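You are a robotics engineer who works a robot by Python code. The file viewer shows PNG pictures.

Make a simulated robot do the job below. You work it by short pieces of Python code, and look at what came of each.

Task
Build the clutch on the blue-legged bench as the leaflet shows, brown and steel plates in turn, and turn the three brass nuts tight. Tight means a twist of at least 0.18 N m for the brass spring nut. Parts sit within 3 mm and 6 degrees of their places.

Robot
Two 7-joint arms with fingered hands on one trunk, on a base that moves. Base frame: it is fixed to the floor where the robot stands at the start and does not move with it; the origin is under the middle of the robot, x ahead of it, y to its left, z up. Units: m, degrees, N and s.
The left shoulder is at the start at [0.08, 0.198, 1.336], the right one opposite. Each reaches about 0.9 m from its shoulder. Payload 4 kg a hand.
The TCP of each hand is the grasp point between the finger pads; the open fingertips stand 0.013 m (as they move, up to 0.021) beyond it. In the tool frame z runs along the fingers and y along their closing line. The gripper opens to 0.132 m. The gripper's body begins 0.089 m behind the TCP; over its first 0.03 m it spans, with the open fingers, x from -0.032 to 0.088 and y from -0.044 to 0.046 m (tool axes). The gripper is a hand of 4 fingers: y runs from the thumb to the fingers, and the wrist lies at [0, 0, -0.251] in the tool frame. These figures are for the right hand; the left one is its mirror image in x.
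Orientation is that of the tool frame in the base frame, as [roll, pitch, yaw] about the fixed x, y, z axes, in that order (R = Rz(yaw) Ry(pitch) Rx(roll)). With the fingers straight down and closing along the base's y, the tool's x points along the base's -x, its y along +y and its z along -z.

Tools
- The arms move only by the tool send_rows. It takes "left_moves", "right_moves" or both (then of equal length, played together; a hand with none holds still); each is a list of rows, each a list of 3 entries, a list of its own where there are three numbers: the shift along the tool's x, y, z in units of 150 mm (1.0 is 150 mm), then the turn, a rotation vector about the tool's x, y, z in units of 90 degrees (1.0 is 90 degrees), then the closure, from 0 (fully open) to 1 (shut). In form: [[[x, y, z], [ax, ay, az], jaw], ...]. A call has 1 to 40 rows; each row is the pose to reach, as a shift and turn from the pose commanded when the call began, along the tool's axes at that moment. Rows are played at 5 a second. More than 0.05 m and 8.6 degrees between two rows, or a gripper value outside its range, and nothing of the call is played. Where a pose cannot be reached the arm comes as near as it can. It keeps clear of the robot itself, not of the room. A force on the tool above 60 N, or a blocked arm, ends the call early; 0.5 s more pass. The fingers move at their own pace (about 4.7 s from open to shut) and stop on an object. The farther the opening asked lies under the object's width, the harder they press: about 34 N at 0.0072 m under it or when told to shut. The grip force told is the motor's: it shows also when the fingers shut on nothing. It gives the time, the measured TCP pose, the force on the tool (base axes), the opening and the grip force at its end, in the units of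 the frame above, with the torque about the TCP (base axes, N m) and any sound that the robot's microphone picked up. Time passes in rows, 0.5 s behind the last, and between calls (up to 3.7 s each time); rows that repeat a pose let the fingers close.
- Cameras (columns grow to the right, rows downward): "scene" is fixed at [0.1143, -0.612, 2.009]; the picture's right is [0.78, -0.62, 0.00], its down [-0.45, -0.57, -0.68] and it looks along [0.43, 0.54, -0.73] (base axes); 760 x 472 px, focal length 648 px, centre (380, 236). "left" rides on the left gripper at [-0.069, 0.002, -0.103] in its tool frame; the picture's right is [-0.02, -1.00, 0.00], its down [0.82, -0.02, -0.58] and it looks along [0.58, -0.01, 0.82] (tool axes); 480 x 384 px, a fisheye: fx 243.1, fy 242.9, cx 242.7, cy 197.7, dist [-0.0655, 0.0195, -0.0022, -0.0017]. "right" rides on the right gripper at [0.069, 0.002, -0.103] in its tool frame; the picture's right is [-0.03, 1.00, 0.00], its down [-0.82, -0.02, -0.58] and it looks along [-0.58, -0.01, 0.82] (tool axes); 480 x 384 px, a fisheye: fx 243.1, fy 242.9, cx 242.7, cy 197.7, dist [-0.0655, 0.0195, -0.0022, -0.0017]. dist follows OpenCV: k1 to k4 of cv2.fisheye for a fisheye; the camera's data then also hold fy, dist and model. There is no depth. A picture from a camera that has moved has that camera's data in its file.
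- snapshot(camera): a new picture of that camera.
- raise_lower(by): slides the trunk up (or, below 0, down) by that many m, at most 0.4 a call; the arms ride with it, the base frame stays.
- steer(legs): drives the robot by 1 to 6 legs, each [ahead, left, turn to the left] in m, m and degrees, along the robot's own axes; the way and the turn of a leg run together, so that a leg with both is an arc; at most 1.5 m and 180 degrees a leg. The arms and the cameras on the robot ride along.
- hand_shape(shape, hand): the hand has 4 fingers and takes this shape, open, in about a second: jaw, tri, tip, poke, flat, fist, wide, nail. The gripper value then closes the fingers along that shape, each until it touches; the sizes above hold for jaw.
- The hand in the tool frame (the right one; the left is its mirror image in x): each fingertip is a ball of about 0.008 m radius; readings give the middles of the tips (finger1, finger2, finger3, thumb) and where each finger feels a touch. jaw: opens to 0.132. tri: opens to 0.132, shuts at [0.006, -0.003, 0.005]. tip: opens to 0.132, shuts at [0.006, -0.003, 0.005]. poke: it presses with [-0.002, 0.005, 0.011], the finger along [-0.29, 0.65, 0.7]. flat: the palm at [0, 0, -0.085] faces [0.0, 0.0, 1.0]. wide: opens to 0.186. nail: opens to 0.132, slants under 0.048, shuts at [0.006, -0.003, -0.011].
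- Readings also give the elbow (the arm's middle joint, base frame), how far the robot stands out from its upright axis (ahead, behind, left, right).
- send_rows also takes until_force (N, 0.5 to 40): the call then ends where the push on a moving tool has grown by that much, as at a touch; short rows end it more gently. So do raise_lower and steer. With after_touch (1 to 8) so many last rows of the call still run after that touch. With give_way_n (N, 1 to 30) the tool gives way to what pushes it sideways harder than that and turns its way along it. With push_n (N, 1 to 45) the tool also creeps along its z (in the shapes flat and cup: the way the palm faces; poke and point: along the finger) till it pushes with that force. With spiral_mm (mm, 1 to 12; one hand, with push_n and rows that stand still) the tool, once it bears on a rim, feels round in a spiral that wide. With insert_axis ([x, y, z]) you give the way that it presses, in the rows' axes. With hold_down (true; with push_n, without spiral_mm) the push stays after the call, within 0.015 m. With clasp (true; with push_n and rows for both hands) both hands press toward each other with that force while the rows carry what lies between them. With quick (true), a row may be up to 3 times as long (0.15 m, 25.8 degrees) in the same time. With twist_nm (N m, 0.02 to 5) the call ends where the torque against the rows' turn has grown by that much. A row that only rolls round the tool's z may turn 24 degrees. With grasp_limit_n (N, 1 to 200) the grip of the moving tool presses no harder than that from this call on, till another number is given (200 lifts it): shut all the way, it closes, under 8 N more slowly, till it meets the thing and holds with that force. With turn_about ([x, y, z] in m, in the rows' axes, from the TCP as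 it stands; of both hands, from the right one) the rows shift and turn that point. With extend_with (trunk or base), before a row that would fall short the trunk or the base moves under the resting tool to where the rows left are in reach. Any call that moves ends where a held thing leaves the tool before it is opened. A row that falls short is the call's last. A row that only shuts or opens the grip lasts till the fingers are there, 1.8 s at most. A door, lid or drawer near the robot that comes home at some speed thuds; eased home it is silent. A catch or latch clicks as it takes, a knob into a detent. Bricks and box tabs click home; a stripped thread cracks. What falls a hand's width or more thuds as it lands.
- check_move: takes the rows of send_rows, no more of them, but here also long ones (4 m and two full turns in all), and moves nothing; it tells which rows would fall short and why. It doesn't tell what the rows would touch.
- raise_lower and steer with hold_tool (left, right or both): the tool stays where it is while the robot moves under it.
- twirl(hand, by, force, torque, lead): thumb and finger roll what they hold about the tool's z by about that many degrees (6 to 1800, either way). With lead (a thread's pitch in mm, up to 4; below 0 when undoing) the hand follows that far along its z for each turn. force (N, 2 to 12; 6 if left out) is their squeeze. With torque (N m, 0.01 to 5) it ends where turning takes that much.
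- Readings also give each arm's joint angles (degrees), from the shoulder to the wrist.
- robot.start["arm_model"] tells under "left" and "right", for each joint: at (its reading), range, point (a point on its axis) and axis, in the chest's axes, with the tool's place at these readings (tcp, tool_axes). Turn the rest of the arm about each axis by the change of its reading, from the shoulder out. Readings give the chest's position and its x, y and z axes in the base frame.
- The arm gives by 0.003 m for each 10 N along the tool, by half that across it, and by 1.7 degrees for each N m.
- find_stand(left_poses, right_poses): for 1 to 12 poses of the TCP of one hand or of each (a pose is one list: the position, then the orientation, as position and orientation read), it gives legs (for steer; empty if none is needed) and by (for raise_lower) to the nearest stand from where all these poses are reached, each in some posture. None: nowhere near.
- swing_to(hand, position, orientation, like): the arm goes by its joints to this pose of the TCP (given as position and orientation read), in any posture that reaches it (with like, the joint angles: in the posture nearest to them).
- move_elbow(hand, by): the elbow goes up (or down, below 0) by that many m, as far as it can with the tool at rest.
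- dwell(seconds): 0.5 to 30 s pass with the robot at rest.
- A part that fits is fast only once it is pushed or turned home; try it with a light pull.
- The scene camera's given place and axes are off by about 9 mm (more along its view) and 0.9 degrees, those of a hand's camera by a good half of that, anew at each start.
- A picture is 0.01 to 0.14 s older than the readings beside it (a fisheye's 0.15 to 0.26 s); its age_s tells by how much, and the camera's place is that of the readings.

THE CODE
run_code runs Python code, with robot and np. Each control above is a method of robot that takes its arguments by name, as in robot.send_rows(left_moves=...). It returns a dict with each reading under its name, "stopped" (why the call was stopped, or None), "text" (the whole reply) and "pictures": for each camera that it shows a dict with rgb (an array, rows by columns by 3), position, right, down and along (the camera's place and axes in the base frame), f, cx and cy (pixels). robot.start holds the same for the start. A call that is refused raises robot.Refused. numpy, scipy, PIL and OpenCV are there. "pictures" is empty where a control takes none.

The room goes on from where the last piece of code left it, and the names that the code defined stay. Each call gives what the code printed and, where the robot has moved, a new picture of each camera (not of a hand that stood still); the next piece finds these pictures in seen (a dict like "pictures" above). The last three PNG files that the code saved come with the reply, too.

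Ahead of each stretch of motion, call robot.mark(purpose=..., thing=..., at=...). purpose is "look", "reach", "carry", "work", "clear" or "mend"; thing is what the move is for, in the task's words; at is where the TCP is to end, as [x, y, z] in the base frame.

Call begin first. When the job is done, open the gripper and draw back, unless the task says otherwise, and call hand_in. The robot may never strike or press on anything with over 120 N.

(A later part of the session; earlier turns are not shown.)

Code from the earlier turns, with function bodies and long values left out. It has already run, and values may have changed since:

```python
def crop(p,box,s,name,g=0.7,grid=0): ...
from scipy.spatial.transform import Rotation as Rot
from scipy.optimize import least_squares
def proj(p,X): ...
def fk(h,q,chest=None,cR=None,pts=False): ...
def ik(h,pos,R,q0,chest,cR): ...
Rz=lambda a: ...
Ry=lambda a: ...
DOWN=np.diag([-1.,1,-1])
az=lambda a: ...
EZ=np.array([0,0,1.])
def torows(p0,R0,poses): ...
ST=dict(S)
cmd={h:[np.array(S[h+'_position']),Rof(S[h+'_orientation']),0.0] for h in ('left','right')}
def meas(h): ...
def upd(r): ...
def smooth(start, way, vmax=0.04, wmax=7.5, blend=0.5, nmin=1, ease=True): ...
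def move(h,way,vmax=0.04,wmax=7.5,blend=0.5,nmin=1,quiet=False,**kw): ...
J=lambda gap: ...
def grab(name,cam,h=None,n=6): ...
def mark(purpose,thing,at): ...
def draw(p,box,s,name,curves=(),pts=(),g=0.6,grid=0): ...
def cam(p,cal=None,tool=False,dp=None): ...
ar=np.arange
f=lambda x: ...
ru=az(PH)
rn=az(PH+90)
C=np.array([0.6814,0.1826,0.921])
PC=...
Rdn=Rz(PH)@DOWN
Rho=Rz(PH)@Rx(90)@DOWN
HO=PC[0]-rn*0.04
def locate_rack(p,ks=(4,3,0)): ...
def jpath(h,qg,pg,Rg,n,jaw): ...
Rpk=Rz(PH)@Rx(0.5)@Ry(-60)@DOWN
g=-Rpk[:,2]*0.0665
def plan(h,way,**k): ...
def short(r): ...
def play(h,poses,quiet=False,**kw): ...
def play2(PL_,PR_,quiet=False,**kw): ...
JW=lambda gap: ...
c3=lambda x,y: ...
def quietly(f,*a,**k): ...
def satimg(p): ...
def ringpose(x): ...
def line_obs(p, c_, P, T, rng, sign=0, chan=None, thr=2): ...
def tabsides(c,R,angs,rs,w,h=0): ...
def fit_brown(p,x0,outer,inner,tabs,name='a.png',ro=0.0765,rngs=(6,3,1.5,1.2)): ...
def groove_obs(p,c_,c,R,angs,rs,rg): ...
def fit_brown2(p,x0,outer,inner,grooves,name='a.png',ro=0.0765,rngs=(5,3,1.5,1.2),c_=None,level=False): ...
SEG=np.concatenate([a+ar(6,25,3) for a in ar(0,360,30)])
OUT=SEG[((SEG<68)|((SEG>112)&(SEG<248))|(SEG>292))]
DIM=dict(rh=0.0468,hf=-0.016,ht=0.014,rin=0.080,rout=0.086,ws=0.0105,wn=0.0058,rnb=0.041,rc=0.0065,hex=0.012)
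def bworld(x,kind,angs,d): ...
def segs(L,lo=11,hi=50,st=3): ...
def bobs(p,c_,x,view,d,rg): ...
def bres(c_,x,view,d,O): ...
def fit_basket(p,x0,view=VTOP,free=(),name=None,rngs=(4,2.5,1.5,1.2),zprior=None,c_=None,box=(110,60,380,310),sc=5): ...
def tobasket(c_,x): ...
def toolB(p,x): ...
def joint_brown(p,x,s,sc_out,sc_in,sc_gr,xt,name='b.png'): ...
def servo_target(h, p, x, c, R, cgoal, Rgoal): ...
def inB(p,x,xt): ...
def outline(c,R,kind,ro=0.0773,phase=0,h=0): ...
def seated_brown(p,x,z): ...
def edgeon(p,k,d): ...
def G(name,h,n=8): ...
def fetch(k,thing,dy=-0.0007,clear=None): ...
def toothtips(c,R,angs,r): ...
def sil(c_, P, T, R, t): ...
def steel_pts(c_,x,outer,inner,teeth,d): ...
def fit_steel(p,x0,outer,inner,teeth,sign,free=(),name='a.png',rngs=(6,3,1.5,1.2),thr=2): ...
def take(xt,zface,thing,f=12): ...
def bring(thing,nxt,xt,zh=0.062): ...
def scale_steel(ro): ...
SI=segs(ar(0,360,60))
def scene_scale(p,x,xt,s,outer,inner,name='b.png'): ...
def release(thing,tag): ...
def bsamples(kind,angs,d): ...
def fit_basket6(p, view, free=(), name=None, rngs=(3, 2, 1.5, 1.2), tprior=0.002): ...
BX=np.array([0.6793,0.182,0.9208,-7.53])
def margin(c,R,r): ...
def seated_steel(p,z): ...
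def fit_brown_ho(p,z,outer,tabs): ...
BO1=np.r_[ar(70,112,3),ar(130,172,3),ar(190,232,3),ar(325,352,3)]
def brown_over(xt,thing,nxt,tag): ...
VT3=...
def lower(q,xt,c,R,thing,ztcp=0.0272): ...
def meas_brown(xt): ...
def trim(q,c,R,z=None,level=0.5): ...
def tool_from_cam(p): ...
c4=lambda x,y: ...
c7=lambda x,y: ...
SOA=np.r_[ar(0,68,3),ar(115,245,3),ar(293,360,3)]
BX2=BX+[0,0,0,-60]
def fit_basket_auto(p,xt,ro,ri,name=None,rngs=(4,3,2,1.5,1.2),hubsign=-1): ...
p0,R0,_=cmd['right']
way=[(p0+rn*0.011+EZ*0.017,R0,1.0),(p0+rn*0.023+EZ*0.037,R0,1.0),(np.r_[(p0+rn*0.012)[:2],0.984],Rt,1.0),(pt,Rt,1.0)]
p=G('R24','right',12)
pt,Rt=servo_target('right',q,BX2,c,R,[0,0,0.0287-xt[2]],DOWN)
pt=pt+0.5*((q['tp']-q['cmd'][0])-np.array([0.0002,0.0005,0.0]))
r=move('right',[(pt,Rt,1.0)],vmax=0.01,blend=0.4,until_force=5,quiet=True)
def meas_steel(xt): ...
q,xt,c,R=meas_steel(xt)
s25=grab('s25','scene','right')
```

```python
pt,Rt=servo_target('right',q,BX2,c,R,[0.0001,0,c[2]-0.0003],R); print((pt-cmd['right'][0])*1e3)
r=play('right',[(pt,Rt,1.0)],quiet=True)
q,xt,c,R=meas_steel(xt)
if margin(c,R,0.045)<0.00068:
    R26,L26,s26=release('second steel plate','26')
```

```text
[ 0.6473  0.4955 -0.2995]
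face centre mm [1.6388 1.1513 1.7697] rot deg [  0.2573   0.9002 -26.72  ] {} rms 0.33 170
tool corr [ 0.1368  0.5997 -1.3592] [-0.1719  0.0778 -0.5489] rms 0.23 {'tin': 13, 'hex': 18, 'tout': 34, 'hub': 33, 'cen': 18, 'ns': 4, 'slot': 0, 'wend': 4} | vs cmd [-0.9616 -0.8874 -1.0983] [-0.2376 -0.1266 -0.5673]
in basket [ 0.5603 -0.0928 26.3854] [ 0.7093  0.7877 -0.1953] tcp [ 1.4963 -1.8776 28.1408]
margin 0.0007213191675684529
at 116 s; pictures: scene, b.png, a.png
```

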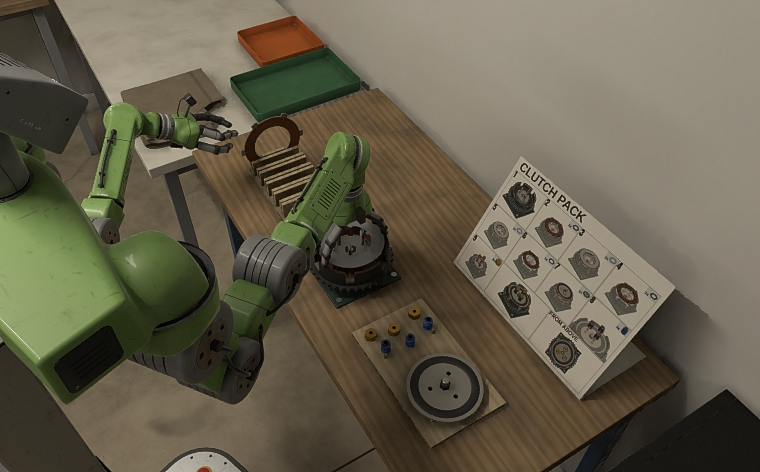

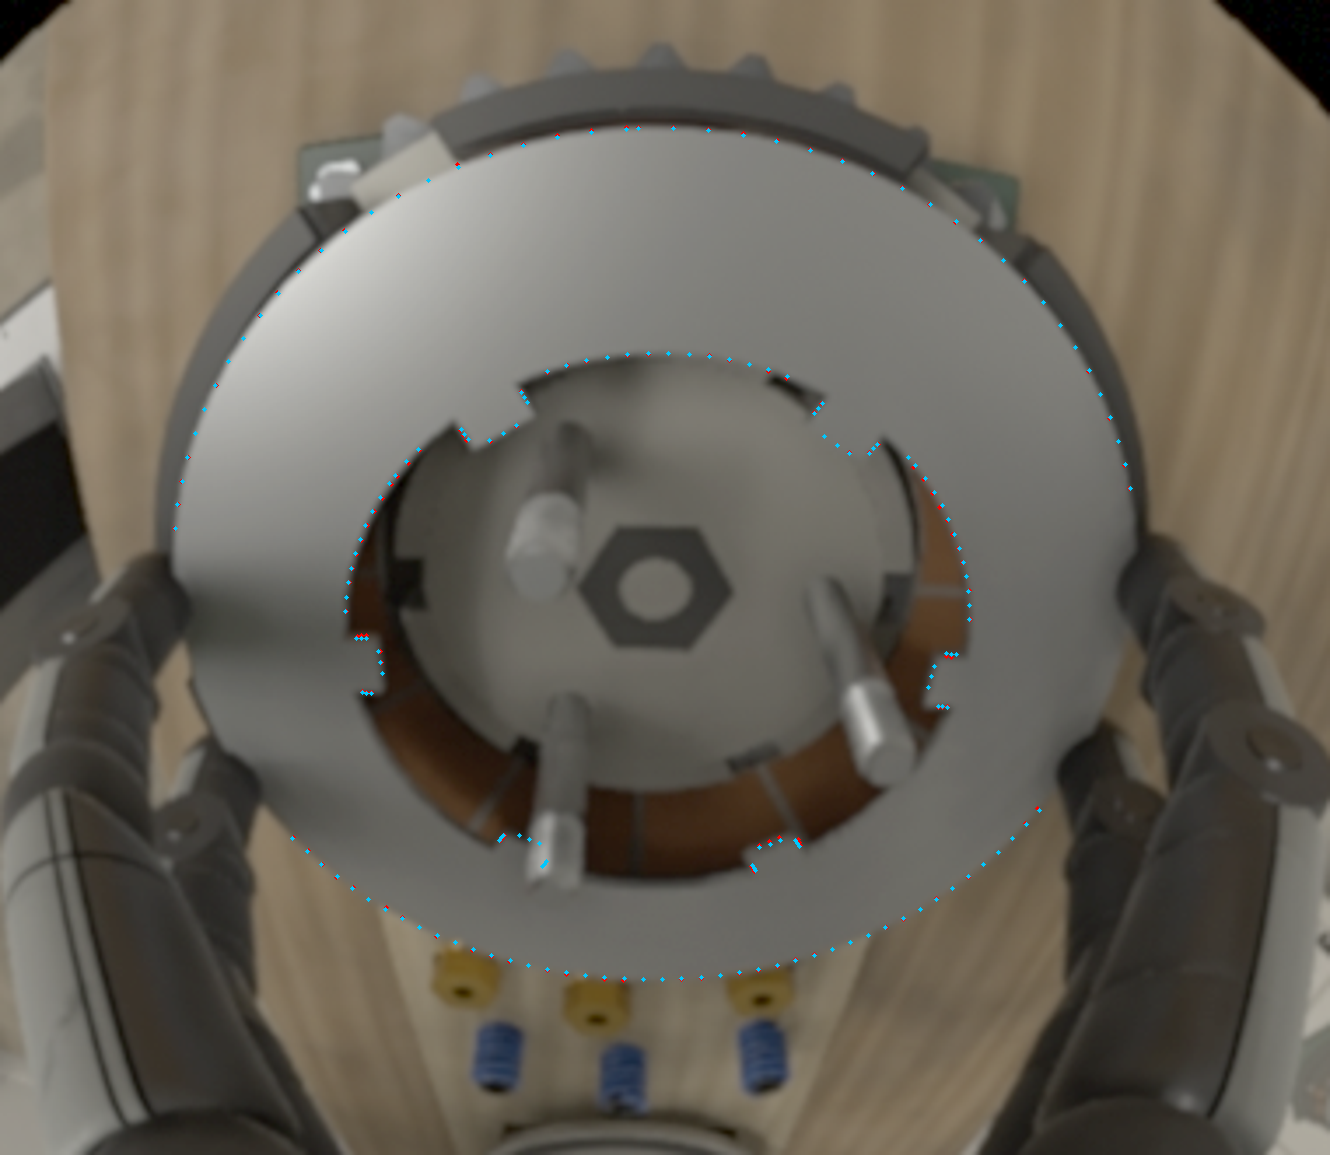

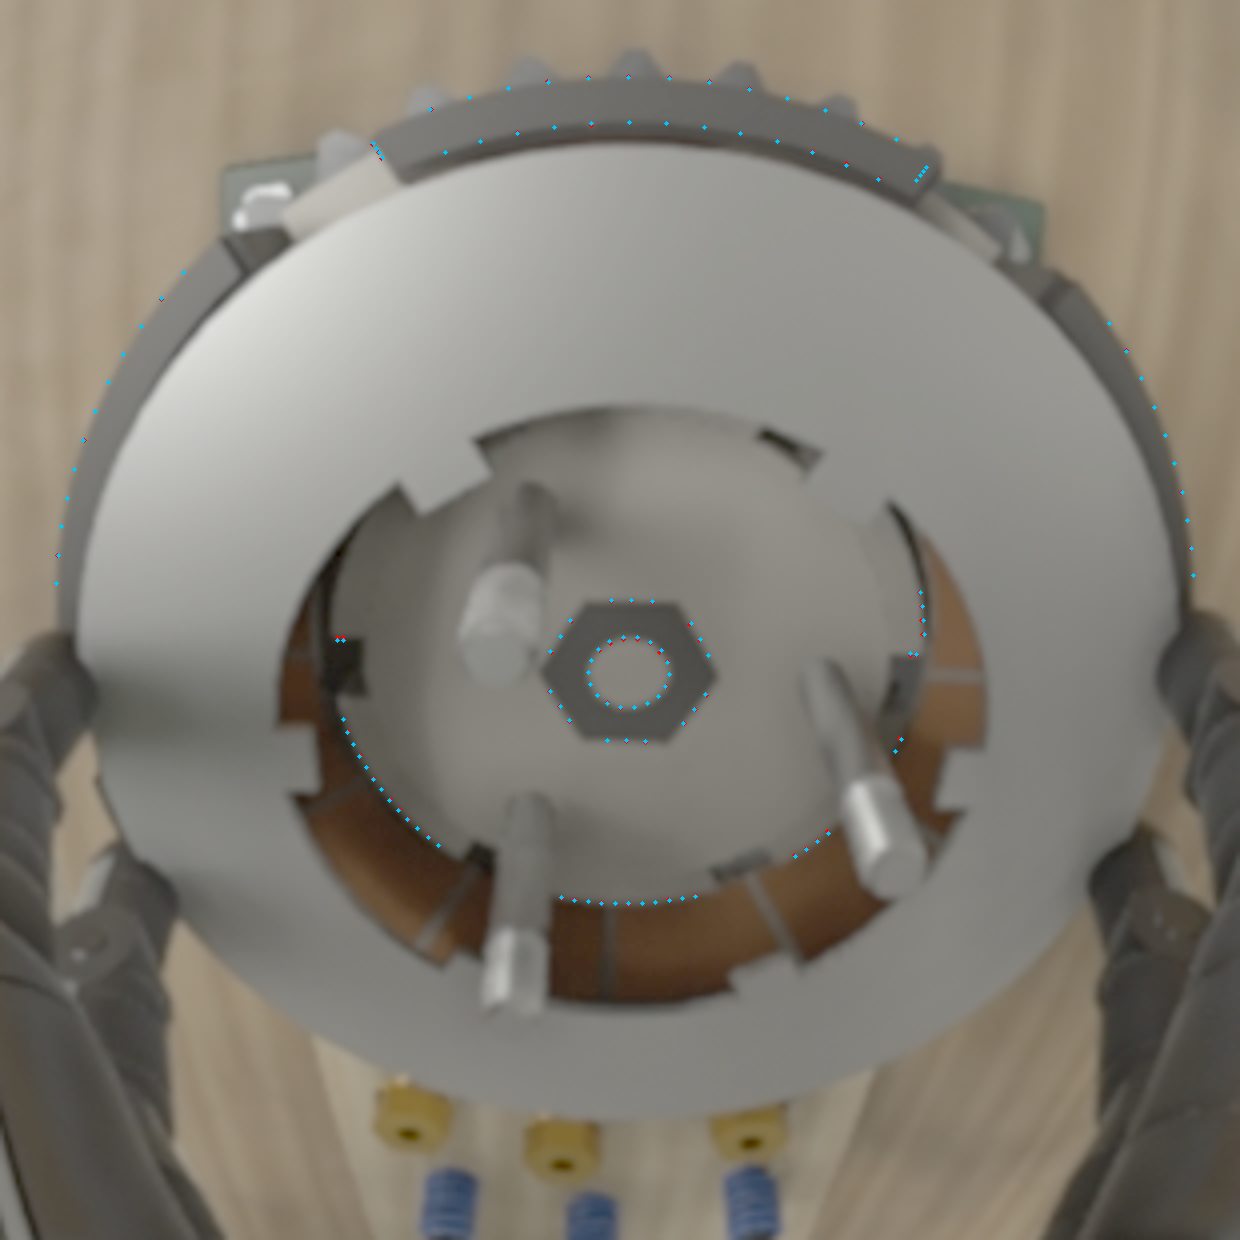

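```python
R26,L26,s26=release('second steel plate','26')
crop(L26,(390,100,480,240),8,'b.png',0.55)
```

```text
time_s: 116.8
right_position: [0.6777, 0.1797, 0.9498]
right_orientation: [179.4, -0.3, 86.1]
right_ft_force: [0.5, 0.5, 0.6]
right_mean force: [0.03, -0.04, -0.63]
right_ft_torque: [-0.01, 0.0, -0.02]
right_finger_gap: 0.1673
right_gripper_force: 0.0
right_fingertips: [[0.0179, 0.0909, -0.0063], [-0.0177, 0.0902, -0.0049], [-0.0177, -0.0911, -0.0053], [0.0187, -0.0902, -0.0061]]
right_joint angles: [-17.0, 18.8, 72.4, 6.9, 41.1, -120.3, 73.8]
right joints allow a turn about the tool's z of: [100.0, -280.0]
chest position: [0.0948, 0.1, 1.3147]
stopped None err mm [-1.3984 -1.0871 -0.239 ] deg [-0.0647 -0.2047 -0.0187]
at 117 s; pictures: scene, right, a.png, c.png, b.png
```

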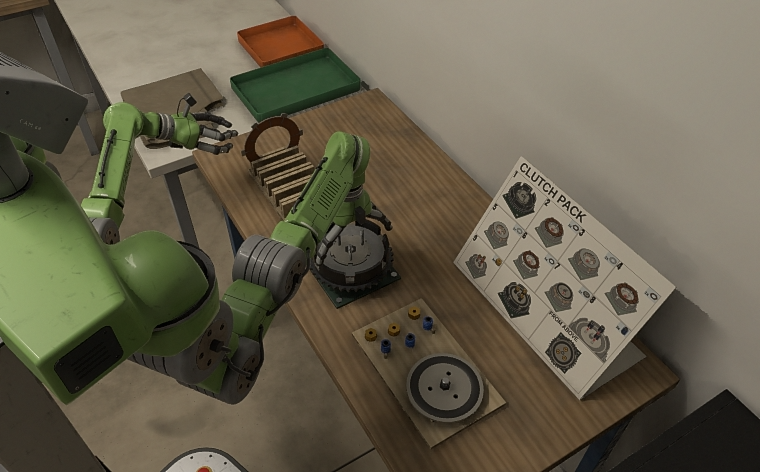

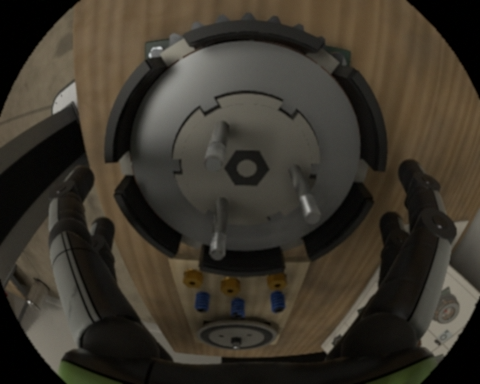

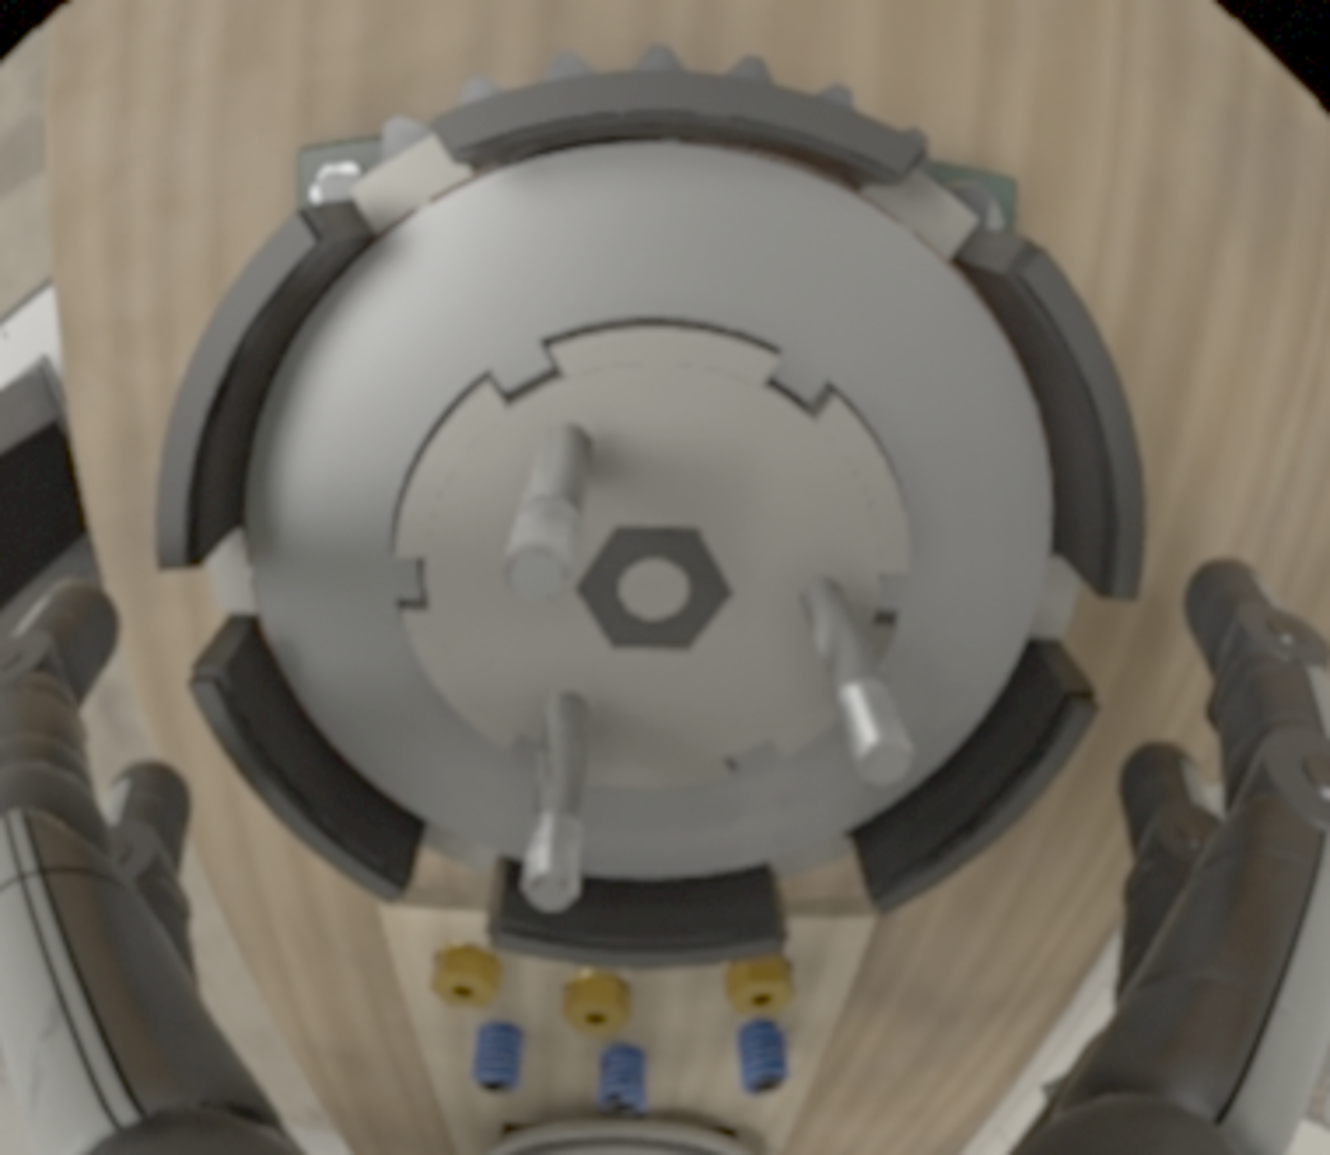

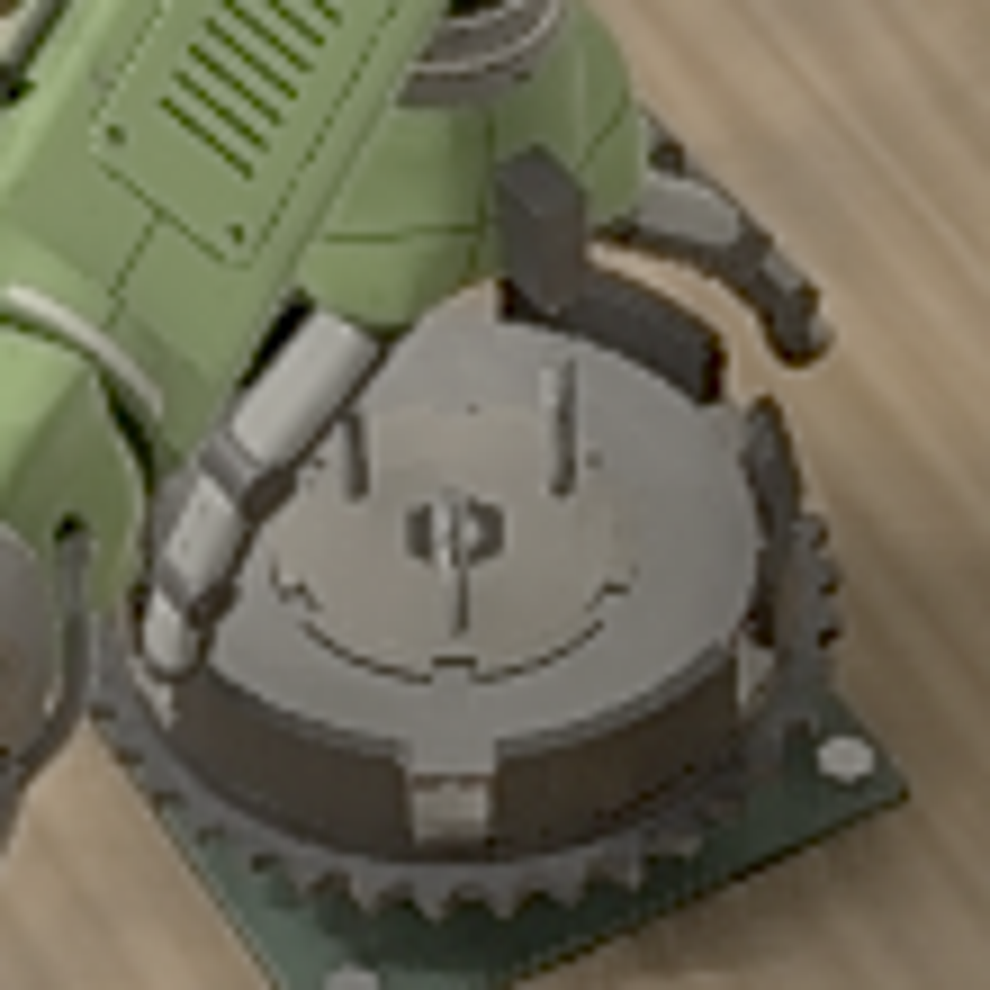

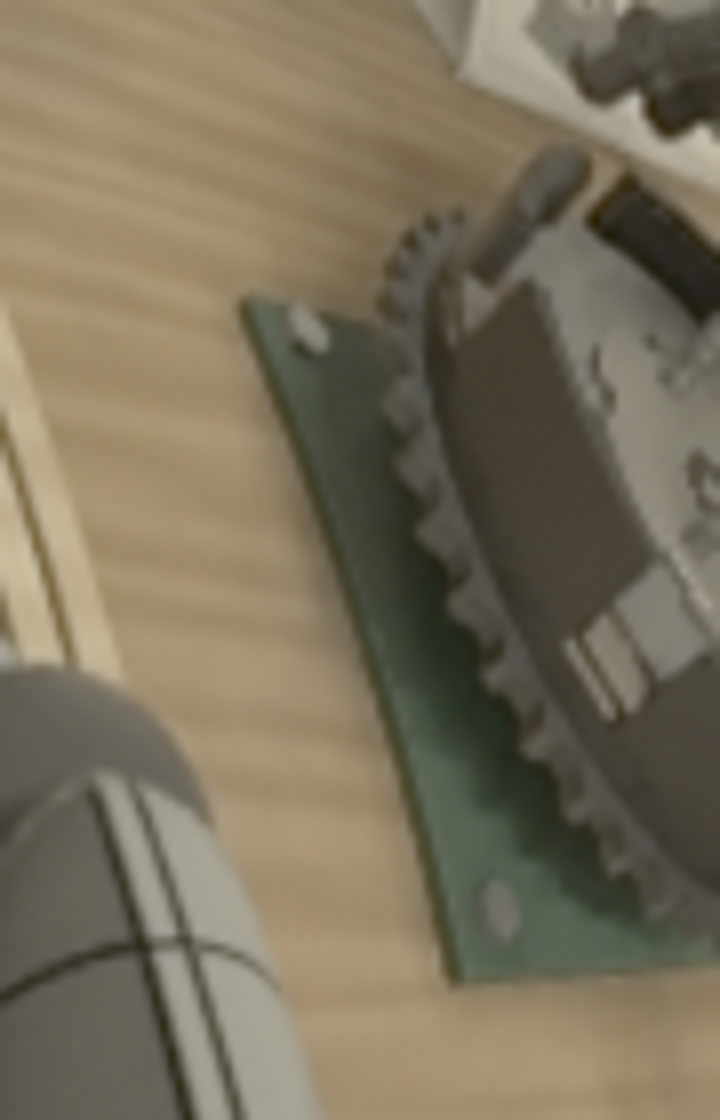

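```python
q26=fit_basket_auto(R26,None,0,0); tp,tR=toolB(q26,BX2); c0=tR.T@(np.array([0,0,-0.004])-tp)
xs_=fit_steel(R26,np.r_[c0,0,0,np.radians(-26.7)],segs(ar(0,360,60)),segs([0]),[0],-1,thr=1.5,rngs=(3,2,1.5),name=None); inB(q26,BX2,xs_)
k=4; thing='third brown plate'; dy=-0.0007; gp=PC[k]+g+rn*dy
mark('reach',thing,gp)
PLl=plan('left',[(PC[k]+g*1.5+rn*dy,Rpk,J(0.017)),(gp,Rpk,J(0.014))],vmax=0.014,blend=0.5)+[(gp,Rpk,J(0.014))]+[(gp,Rpk,1.0)]*6
p0,R0,_=cmd['right']
PRr=plan('right',[(np.array([C[0],C[1]+0.01,1.0]),Rz(-50)@Rdn,JW(0.166)),(HO-rn*0.025,Rho,JW(0.166))],blend=0.6)
zz=[round(float((np.array(ST['right_fingertips'])@R.T+p)[:,2].min()),3) for p,R,j in PRr]; print(zz); assert min(zz[6:])>0.98
r=play2(PLl,PRr,quiet=True)
print('left grip',r['left_gripper_force'],r.get('left_touch'),r['left_ft_force'])
assert r['left_gripper_force']>10 and len(r.get('left_touch',[]))>=3
mark('carry',thing,HO+g)
r=move('left',[(gp+EZ*0.095,Rpk,1.0),(HO+g+rn*0.04,Rpk,1.0),(HO+g,Rpk,1.0)],vmax=0.022,blend=0.5)
R27=G('R27','right'); L27=G('L27','left')
xt=fit_brown_ho(R27,0.025,BO1,[0,120,180])
```

```text
tool corr [ 0.6314  0.469  -0.084 ] [-0.0511 -0.0151  0.0401] rms 0.27 {'tin': 71, 'hex': 17, 'tout': 62, 'hub': 63, 'cen': 18, 'ns': 12, 'slot': 8, 'wend': 0} | vs cmd [-0.767  -0.6181 -0.3231] [-0.1157 -0.2199  0.0215]
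face centre mm [ 1.2432  0.4545 32.737 ] rot deg [  1.068    0.0942 -26.9709] {} rms 0.20 98
in basket [ 0.4379 -0.256  -3.8085] [-0.2473  0.5093  0.6425] tcp [ 1.3218 -1.5949 28.916 ]
[0.957, 0.963, 0.973, 0.983, 0.993, 1.001, 1.003, 1.001, 0.999, 0.997, 0.996, 0.995, 0.995, 0.995, 0.997, 1.0, 1.005, 1.01, 1.017, 1.022, 1.024]
left err mm [0.6552 1.5144 0.8513] deg [-0.0995  0.0102  0.0428]
right err mm [ 0.4029 -0.8197 -0.5   ] deg [-0.0992  0.0128 -0.25  ]
left grip 25.2 [[-0.018, 0.0032, 0.0046], [0.0179, 0.0021, 0.0042], [0.019, -0.0011, 0.0049], [-0.0181, -0.0002, 0.0049]] [1.4, -2.8, 0.4]
time_s: 125.1
left_position: [0.6474, 0.378, 1.1475]
left_orientation: [179.2, 59.9, 172.0]
left_ft_force: [0.5, -0.6, -1.6]
left_ft_torque: [0.01, 0.04, 0.0]
left_finger_gap: 0.0003
left_gripper_force: 24.5
left_fingertips: [[-0.0188, 0.0076, 0.004], [0.0181, 0.0073, 0.0051], [0.0184, -0.0073, 0.005], [-0.0177, -0.0064, 0.004]]
left_touch: [[-0.0177, 0.0028, 0.0039], [0.0178, 0.0019, 0.0041], [0.0193, -0.0022, 0.0044], [-0.018, -0.0006, 0.0048]]
left_joint angles: [5.6, -34.8, 87.1, 78.3, 47.7, -88.3, 96.3]
left joints allow a turn about the tool's z of: [280.0, -80.0]
chest position: [0.0956, 0.0999, 1.3146]
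stopped None err mm [-0.3852  0.6001 -0.7487] deg [-0.0856  0.1093 -0.0571]
face centre mm [ 2.4766 -3.547  27.3433] rot deg [1.1548 0.254  0.2781] ri,w [50.4703  8.8934] rms 0.12230359696313503
at 125 s; pictures: scene, right, left, a.png
```

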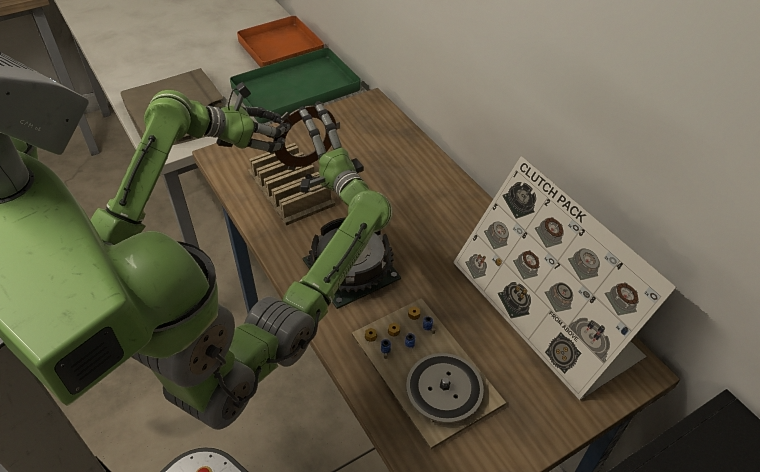

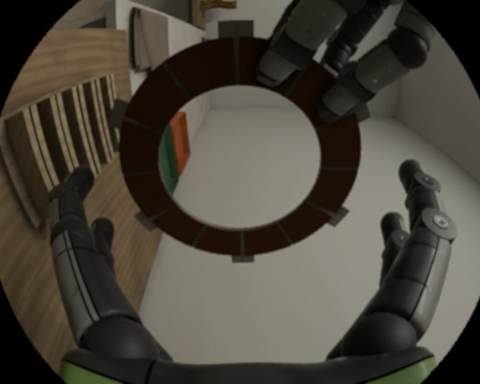

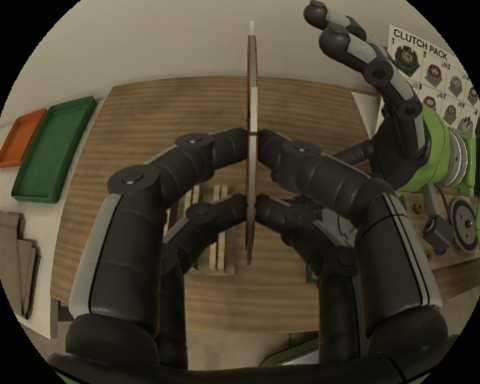

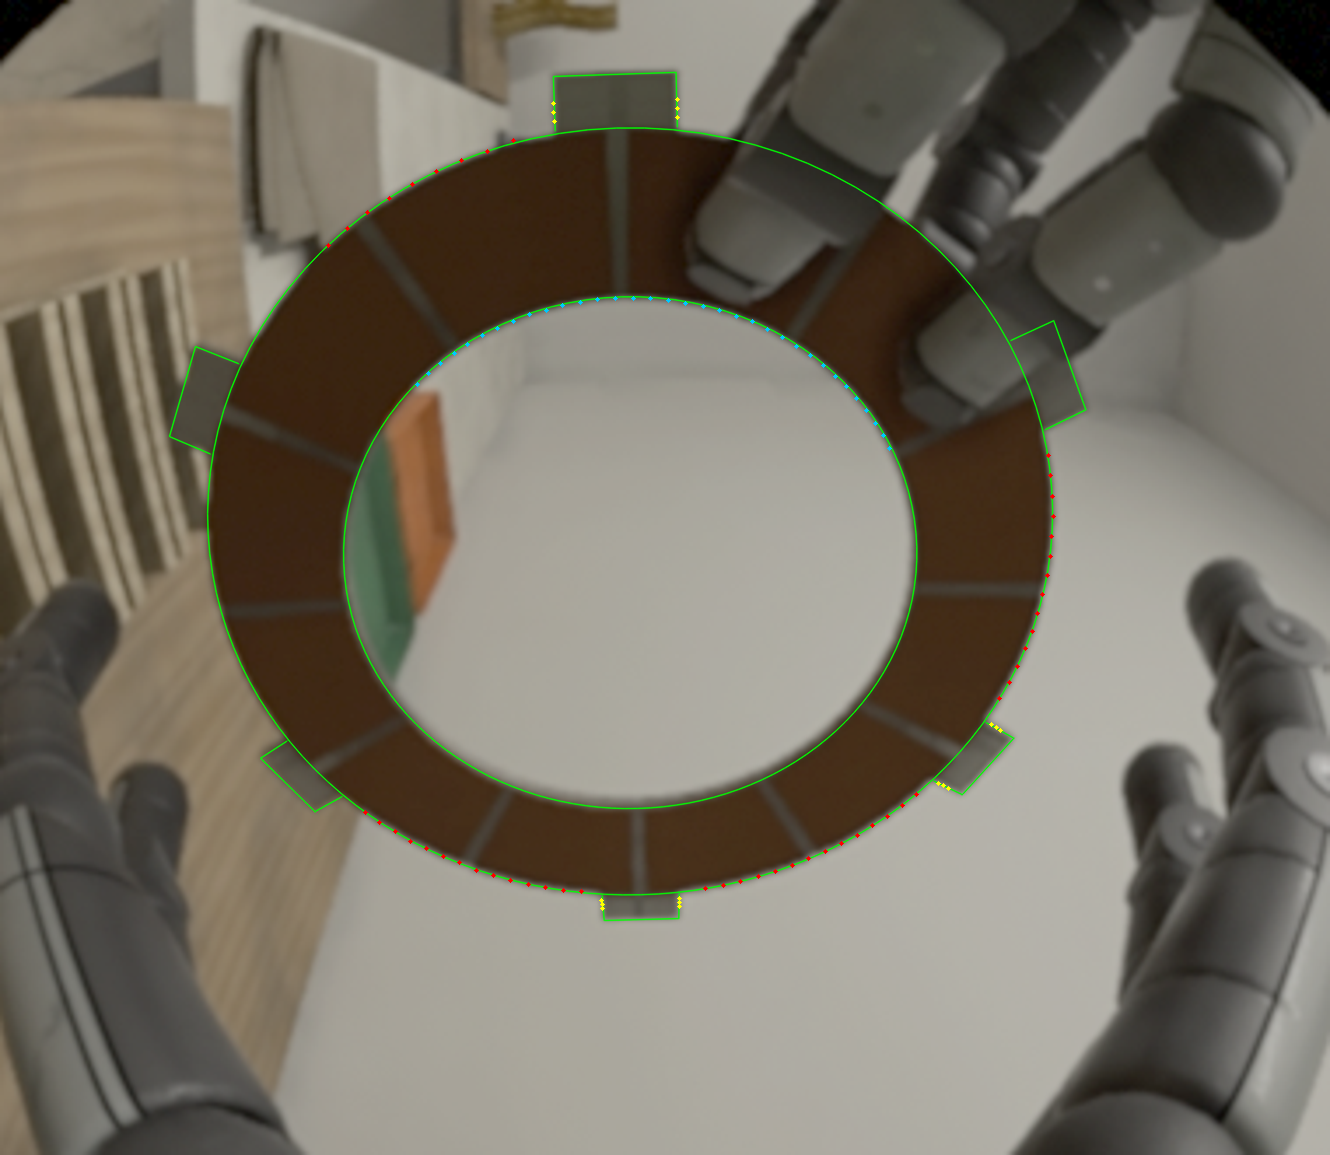

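```python
RestR=Rz(-58)@Ry(-72)@DOWN; RestP=BX[:3]+az(122)*0.175; RestP[2]=0.965
pl,Rl,_=cmd['left']
print(robot.check_move(left_moves=torows(pl,Rl,smooth((pl,Rl,0.8),[(pl+g*0.6,Rl,0.8),(RestP,RestR,0.8)])))['text'].split('\n')[0])
r=take(xt,-0.0016,thing,14)
assert len(r.get('right_touch',[]))==4 and max(t[2] for t in r['right_touch'])<0.003
p=G('Rhb3','right'); xt=fit_brown_ho(p,-0.001,np.r_[ar(130,172,3),ar(190,232,3),ar(325,352,3),ar(68,72,3),ar(86,94,3)],[120,180,240])
mark('clear',thing,pl+g*0.7)
r=play('left',[(pl,Rl,J(0.02))]+smooth((pl,Rl,J(0.02)),[(pl+g*0.7,Rl,J(0.02))],vmax=0.02,blend=0.4),quiet=True)
print(r.get('right_touch'),r['right_fingertips'],r['right_gripper_force'])
assert r['right_gripper_force']>5 and abs(r['right_finger_gap']-0.147)<0.007
c,R=ringpose(xt); Rt=Rz(-7.55)@DOWN@R.T; pt=np.array([0.6795,0.1805,0.9195+0.062])-Rt@c
mark('carry',thing,[C[0],C[1],0.948])
PRr=plan('right',[(pt,Rt,1.0)],wmax=5,blend=1.0)
pl2=cmd['left'][0]
PLl=plan('left',[(pl2-ru*0.02-EZ*0.05,Rl,J(0.02)),(RestP,RestR,J(0.02))],nmin=len(PRr),blend=0.8)
r=play2(PLl,PRr)
p=G('Rob3','right',12); L28=G('L28','left')
xt=fit_brown2(p,xt[:6],OUT,SEG,ar(0,360,30),ro=0.0773,name='b.png')
q=fit_basket6(p,VT3,name='a.png',rngs=(4,3,2,1.2)); c,R=inB(q,BX,xt)
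```

```text
every row is in reach
time_s: 128.1
right_position: [0.7043, 0.3729, 1.1113]
right_orientation: [91.1, -0.4, 172.9]
right_ft_force: [-0.5, -0.7, 0.1]
right_mean force: [-0.08, -0.23, -0.06]
right_ft_torque: [0.05, -0.03, 0.0]
right_finger_gap: 0.1491
right_gripper_force: 13.9
right_fingertips: [[0.0184, 0.0805, -0.0002], [-0.018, 0.0798, 0.0007], [-0.0185, -0.0802, 0.0012], [0.0193, -0.0796, 0.0009]]
right_touch: [[0.0188, 0.0744, -0.0035], [-0.0183, 0.0745, -0.0021], [-0.0177, -0.0749, -0.0026], [0.0185, -0.0742, -0.0021]]
right_joint angles: [-11.6, 11.2, 47.9, 41.7, 102.0, -70.7, -57.2]
right joints allow a turn about the tool's z of: [240.0, -120.0]
chest position: [0.0958, 0.1001, 1.3146]
stopped None err mm [ 1.0187 -1.7023  0.1806] deg [ 0.069   0.1117 -0.0987]
[0.2, 0.3, -1.2] [-0.03, 0.05, 0.04]
face centre mm [ 1.728   0.6124 -1.2374] rot deg [0.2164 0.6526 0.3421] ri,w [50.3438  8.8092] rms 0.17998798979997294
time_s: 130.8
left_position: [0.6097, 0.3814, 1.1726]
left_orientation: [178.8, 60.4, 171.5]
left_ft_force: [-0.6, 0.4, 0.0]
left_ft_torque: [-0.04, 0.01, 0.0]
left_finger_gap: 0.021
left_gripper_force: 0.1
left_fingertips: [[-0.0178, 0.0181, 0.0048], [0.0177, 0.0168, 0.0053], [0.0181, -0.018, 0.0047], [-0.018, -0.0169, 0.0046]]
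left_joint angles: [8.6, -42.3, 91.5, 85.8, 52.5, -93.9, 97.9]
left joints allow a turn about the tool's z of: [290.0, -10.0]
the left upper arm leant on something, up to 84 N
chest position: [0.0954, 0.1, 1.3144]
hardest press of base, trunk or arm so far: 81 N
stops so far: 1
stopped in row 5 (right hand): the arm was blocked; the commanded pose is now the measured one
stopped stopped in row 5 (right hand): the arm was blocked; the commanded pose is now the measured one err mm [ 1.9316 -0.8859  1.0772] deg [ 0.0401 -0.4139 -0.2104]
[[0.018, 0.0747, -0.0028], [-0.018, 0.0749, -0.0018], [-0.0183, -0.0736, -0.0015], [0.0174, -0.0752, -0.002]] [[0.0184, 0.0805, -0.0002], [-0.018, 0.0798, 0.0007], [-0.0185, -0.0802, 0.0012], [0.0193, -0.0796, 0.0009]] 13.9
left err mm [ 25.2359  49.2916 206.9   ] deg [ 7.0764  9.6888 50.4096]
right err mm [ 23.5481 191.4216 128.3199] deg [ 87.0959 -10.1677   0.3568]
time_s: 131.8
left_position: [0.6118, 0.3797, 1.1719]
left_orientation: [178.6, 60.4, 171.3]
left_ft_force: [0.2, 0.2, 0.1]
left_ft_torque: [-0.01, -0.01, 0.0]
left_finger_gap: 0.021
left_gripper_force: 0.1
left_shape: jaw
left_fingertips: [[-0.0178, 0.0181, 0.0048], [0.0177, 0.0168, 0.0053], [0.0181, -0.018, 0.0047], [-0.018, -0.0169, 0.0046]]
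left_joint angles: [8.6, -42.4, 91.2, 85.9, 52.5, -93.7, 97.5]
right_position: [0.7047, 0.3711, 1.1086]
right_orientation: [92.1, -0.3, 172.9]
right_ft_force: [0.3, 0.2, 0.5]
right_ft_torque: [0.0, 0.02, -0.02]
right_finger_gap: 0.149
right_gripper_force: 14.0
right_shape: wide
right_fingertips: [[0.0184, 0.0805, -0.0002], [-0.018, 0.0798, 0.0007], [-0.0185, -0.0802, 0.0012], [0.0192, -0.0817, 0.0008]]
right_touch: [[0.0175, 0.0747, -0.004], [-0.0181, 0.0754, -0.0025], [-0.0177, -0.0756, -0.0028], [0.0179, -0.075, -0.0025]]
right_joint angles: [-11.5, 11.2, 48.2, 41.5, 101.1, -71.2, -56.4]
the left upper arm leant on something, up to 60 N
chest position: [0.0955, 0.1001, 1.3146]
hardest press of base, trunk or arm so far: 81 N
stops so far: 2
stopped in row 3 (left hand): the arm was blocked (upper arm on the robot's body); the commanded pose is now the measured one
Traceback (most recent call last):
  File "code63", line 16, in <module>
    r=play2(PLl,PRr)
  File "code24", line 24, in play2
    if short(r): raise RuntimeError('short/stopped %s'%r['stopped'])
                 ^^^^^^^^^^^^^^^^^^^^^^^^^^^^^^^^^^^^^^^^^^^^^^^^^^^
RuntimeError: short/stopped stopped in row 3 (left hand): the arm was blocked (upper arm on the robot's body); the commanded pose is now the measured one
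at 132 s; hardest press of base, trunk or arm so far: 81 N; pictures: scene, right, left, a.png
```

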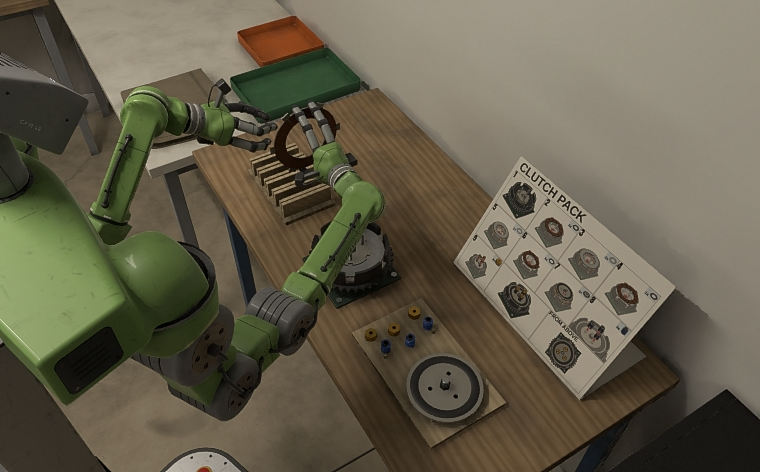

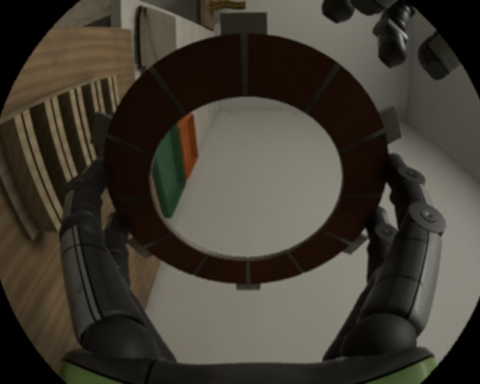

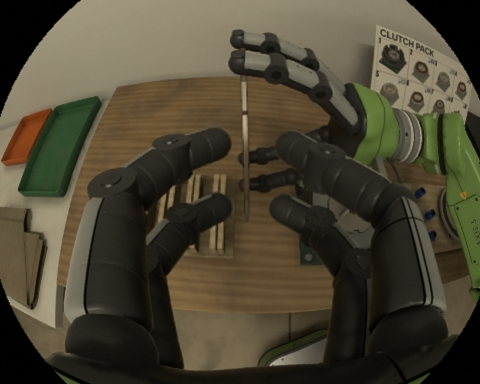

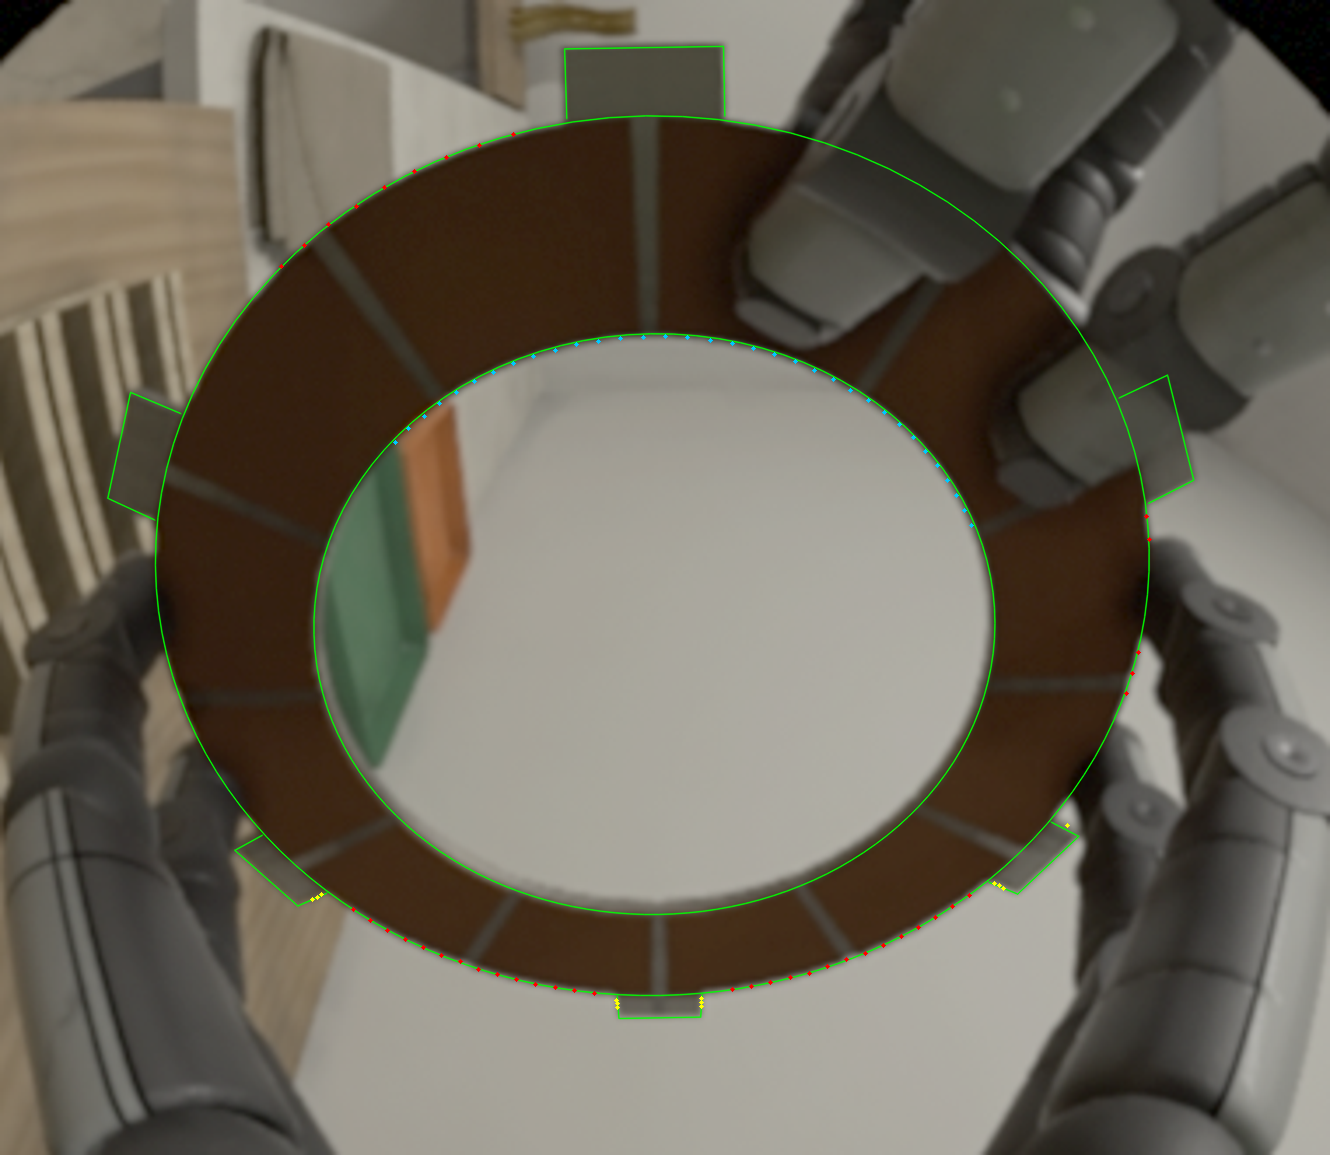

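```python
ch=np.array(ST['chest position']); cR=np.array(ST['chest axes']).T; qn=np.array(ST['left_joint angles'])
pn,Rn,Pn=fk('left',qn,ch,cR,True); print(qn,Pn[2],Pn[3],ST['left_elbow'])
for d3 in (-10,-20,-30,-40):
    qq,e=ik('left',pn,Rn,qn+np.array([0,-0.6*d3,d3,-0.7*d3,0,0,0]),ch,cR); P=fk('left',qq,ch,cR,True)[2]; print(qq.round(1),P[2],P[3])
```

```text
[  8.6 -42.4  91.2  85.9  52.5 -93.7  97.5] [0.0252 0.2693 1.1908] [0.1657 0.322  1.1071] [0.1625, 0.3203, 1.1092]
[  8.6 -36.3  83.9  90.6  54.  -97.9 100.7] [0.0381 0.2742 1.1795] [0.1769 0.3261 1.0927]
[   8.6  -30.4   76.5   95.4   55.7 -102.1  104. ] [0.0517 0.2793 1.1698] [0.1886 0.3305 1.0794]
[   8.6  -24.4   69.   100.3   57.6 -106.2  107.3] [0.0661 0.2847 1.1618] [0.2005 0.335  1.0673]
[   8.6  -18.5   61.2  105.3   59.5 -110.2  110.5] [0.0812 0.2903 1.1555] [0.2126 0.3395 1.0563]
at 132 s; hardest press of base, trunk or arm so far: 81 N; pictures: none, as the robot has not moved
```

```python
mark('mend','left arm',meas('left')[0])
r=upd(robot.move_elbow(hand='left',by=-0.05)); print(r['text'])
```

```text
time_s: 132.8
left_position: [0.6117, 0.3797, 1.1717]
left_orientation: [178.6, 60.4, 171.3]
left_ft_force: [0.5, 0.6, -0.7]
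left_ft_torque: [0.0, -0.01, -0.01]
left_finger_gap: 0.021
left_gripper_force: 0.0
left_shape: jaw
left_fingertips: [[-0.0178, 0.0181, 0.0048], [0.0177, 0.0168, 0.0053], [0.0181, -0.018, 0.0047], [-0.018, -0.0169, 0.0046]]
left_joint angles: [8.6, -42.4, 91.2, 85.9, 52.5, -93.7, 97.5]
left_elbow: [0.1661, 0.3216, 1.1053]
right_position: [0.7047, 0.371, 1.1085]
right_orientation: [92.1, -0.3, 172.9]
right_ft_force: [0.4, 0.2, 0.0]
right_ft_torque: [-0.04, 0.02, 0.01]
right_finger_gap: 0.149
right_gripper_force: 14.1
right_shape: wide
right_fingertips: [[0.0184, 0.0805, -0.0002], [-0.018, 0.0798, 0.0007], [-0.0185, -0.0802, 0.0012], [0.0192, -0.0817, 0.0008]]
right_touch: [[0.0182, 0.0743, -0.0032], [-0.0181, 0.0745, -0.0015], [-0.0174, -0.0744, -0.0034], [0.0178, -0.0749, -0.002]]
right_joint angles: [-11.5, 11.1, 48.2, 41.5, 101.1, -71.2, -56.4]
right_elbow: [0.3882, -0.0003, 1.0964]
the left upper arm leant on something, up to 8 N
trunk travel left (down, up): [-0.724, 0.116]
robot x, y, heading: [0.0916, 0.0947, 11.8]
stands out: [0.686, 0.275, 0.299, 0.277]
chest position: [0.0954, 0.1, 1.3143]
chest axes: [[0.9785, 0.2064, -0.0022], [-0.2064, 0.9785, -0.0004], [0.0021, 0.0009, 1.0]]
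hardest press of base, trunk or arm so far: 81 N
stops so far: 2
at 133 s; hardest press of base, trunk or arm so far: 81 N; pictures: scene
```

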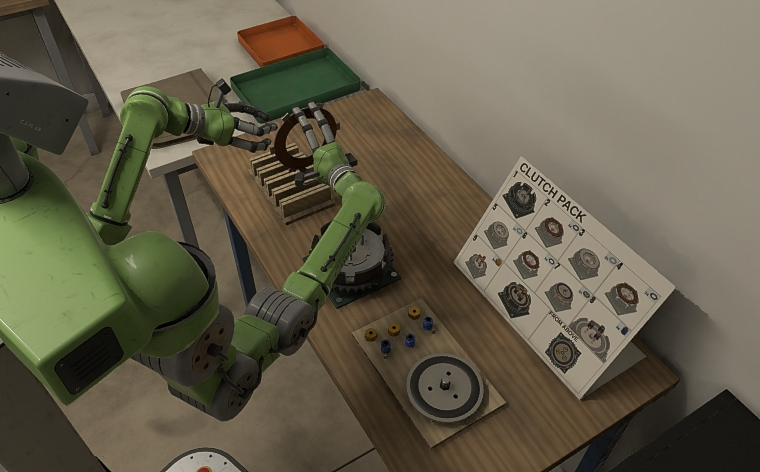

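```python
cmd['left']=[*meas('left'),J(0.02)]; pl,Rl,_=cmd['left']
cands={'pitch+10':(0*EZ,Rot.from_rotvec(rn*np.radians(10)).as_matrix()),'up':(EZ*0.03+ru*0.015,np.eye(3)),'fwd':(Rl[:,2]*0.02,np.eye(3)),'down':(-EZ*0.04,np.eye(3)),'left':(rn*0.04,np.eye(3)),'yaw+':(0*EZ,Rz(6))}
for k,(d,Rd) in cands.items():
    qq,e=ik('left',pn+d,Rd@Rn,qn,ch,cR); P=fk('left',qq,ch,cR,True)[2]
    print(k,qq.round(1),(P[2]-Pn[2])@cR*1e3,robot.check_move(left_moves=torows(pl,Rl,[(pl+d,Rd@Rl,J(0.02))]))['text'].split('\n')[0])
```

```text
pitch+10 [   6.4  -33.2   95.    77.    55.5 -111.   108.7] [ 20.5781   6.6883 -16.4832] every row is in reach
up [  7.2 -36.5  95.   79.7  52.7 -97.4 101.4] [ 12.939    4.3708 -11.0201] every row is in reach
fwd [  7.  -39.   89.4  82.6  50.2 -91.   96.7] [ 7.1294  4.0009 -6.5314] every row is in reach
down [  8.6 -44.3  85.3  88.3  50.5 -87.2  92.5] [-4.107  -0.6218  3.9188] every row is in reach
left [ 15.4 -37.5  91.2  80.   58.9 -95.5  93.4] [ 13.4755 -10.1588  -9.2719] every row is in reach
yaw+ [  4.2 -43.9  90.4  88.8  42.5 -91.3 103.8] [-4.1185  8.4309  2.9553] every row is in reach
at 133 s; hardest press of base, trunk or arm so far: 81 N; pictures: scene
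```

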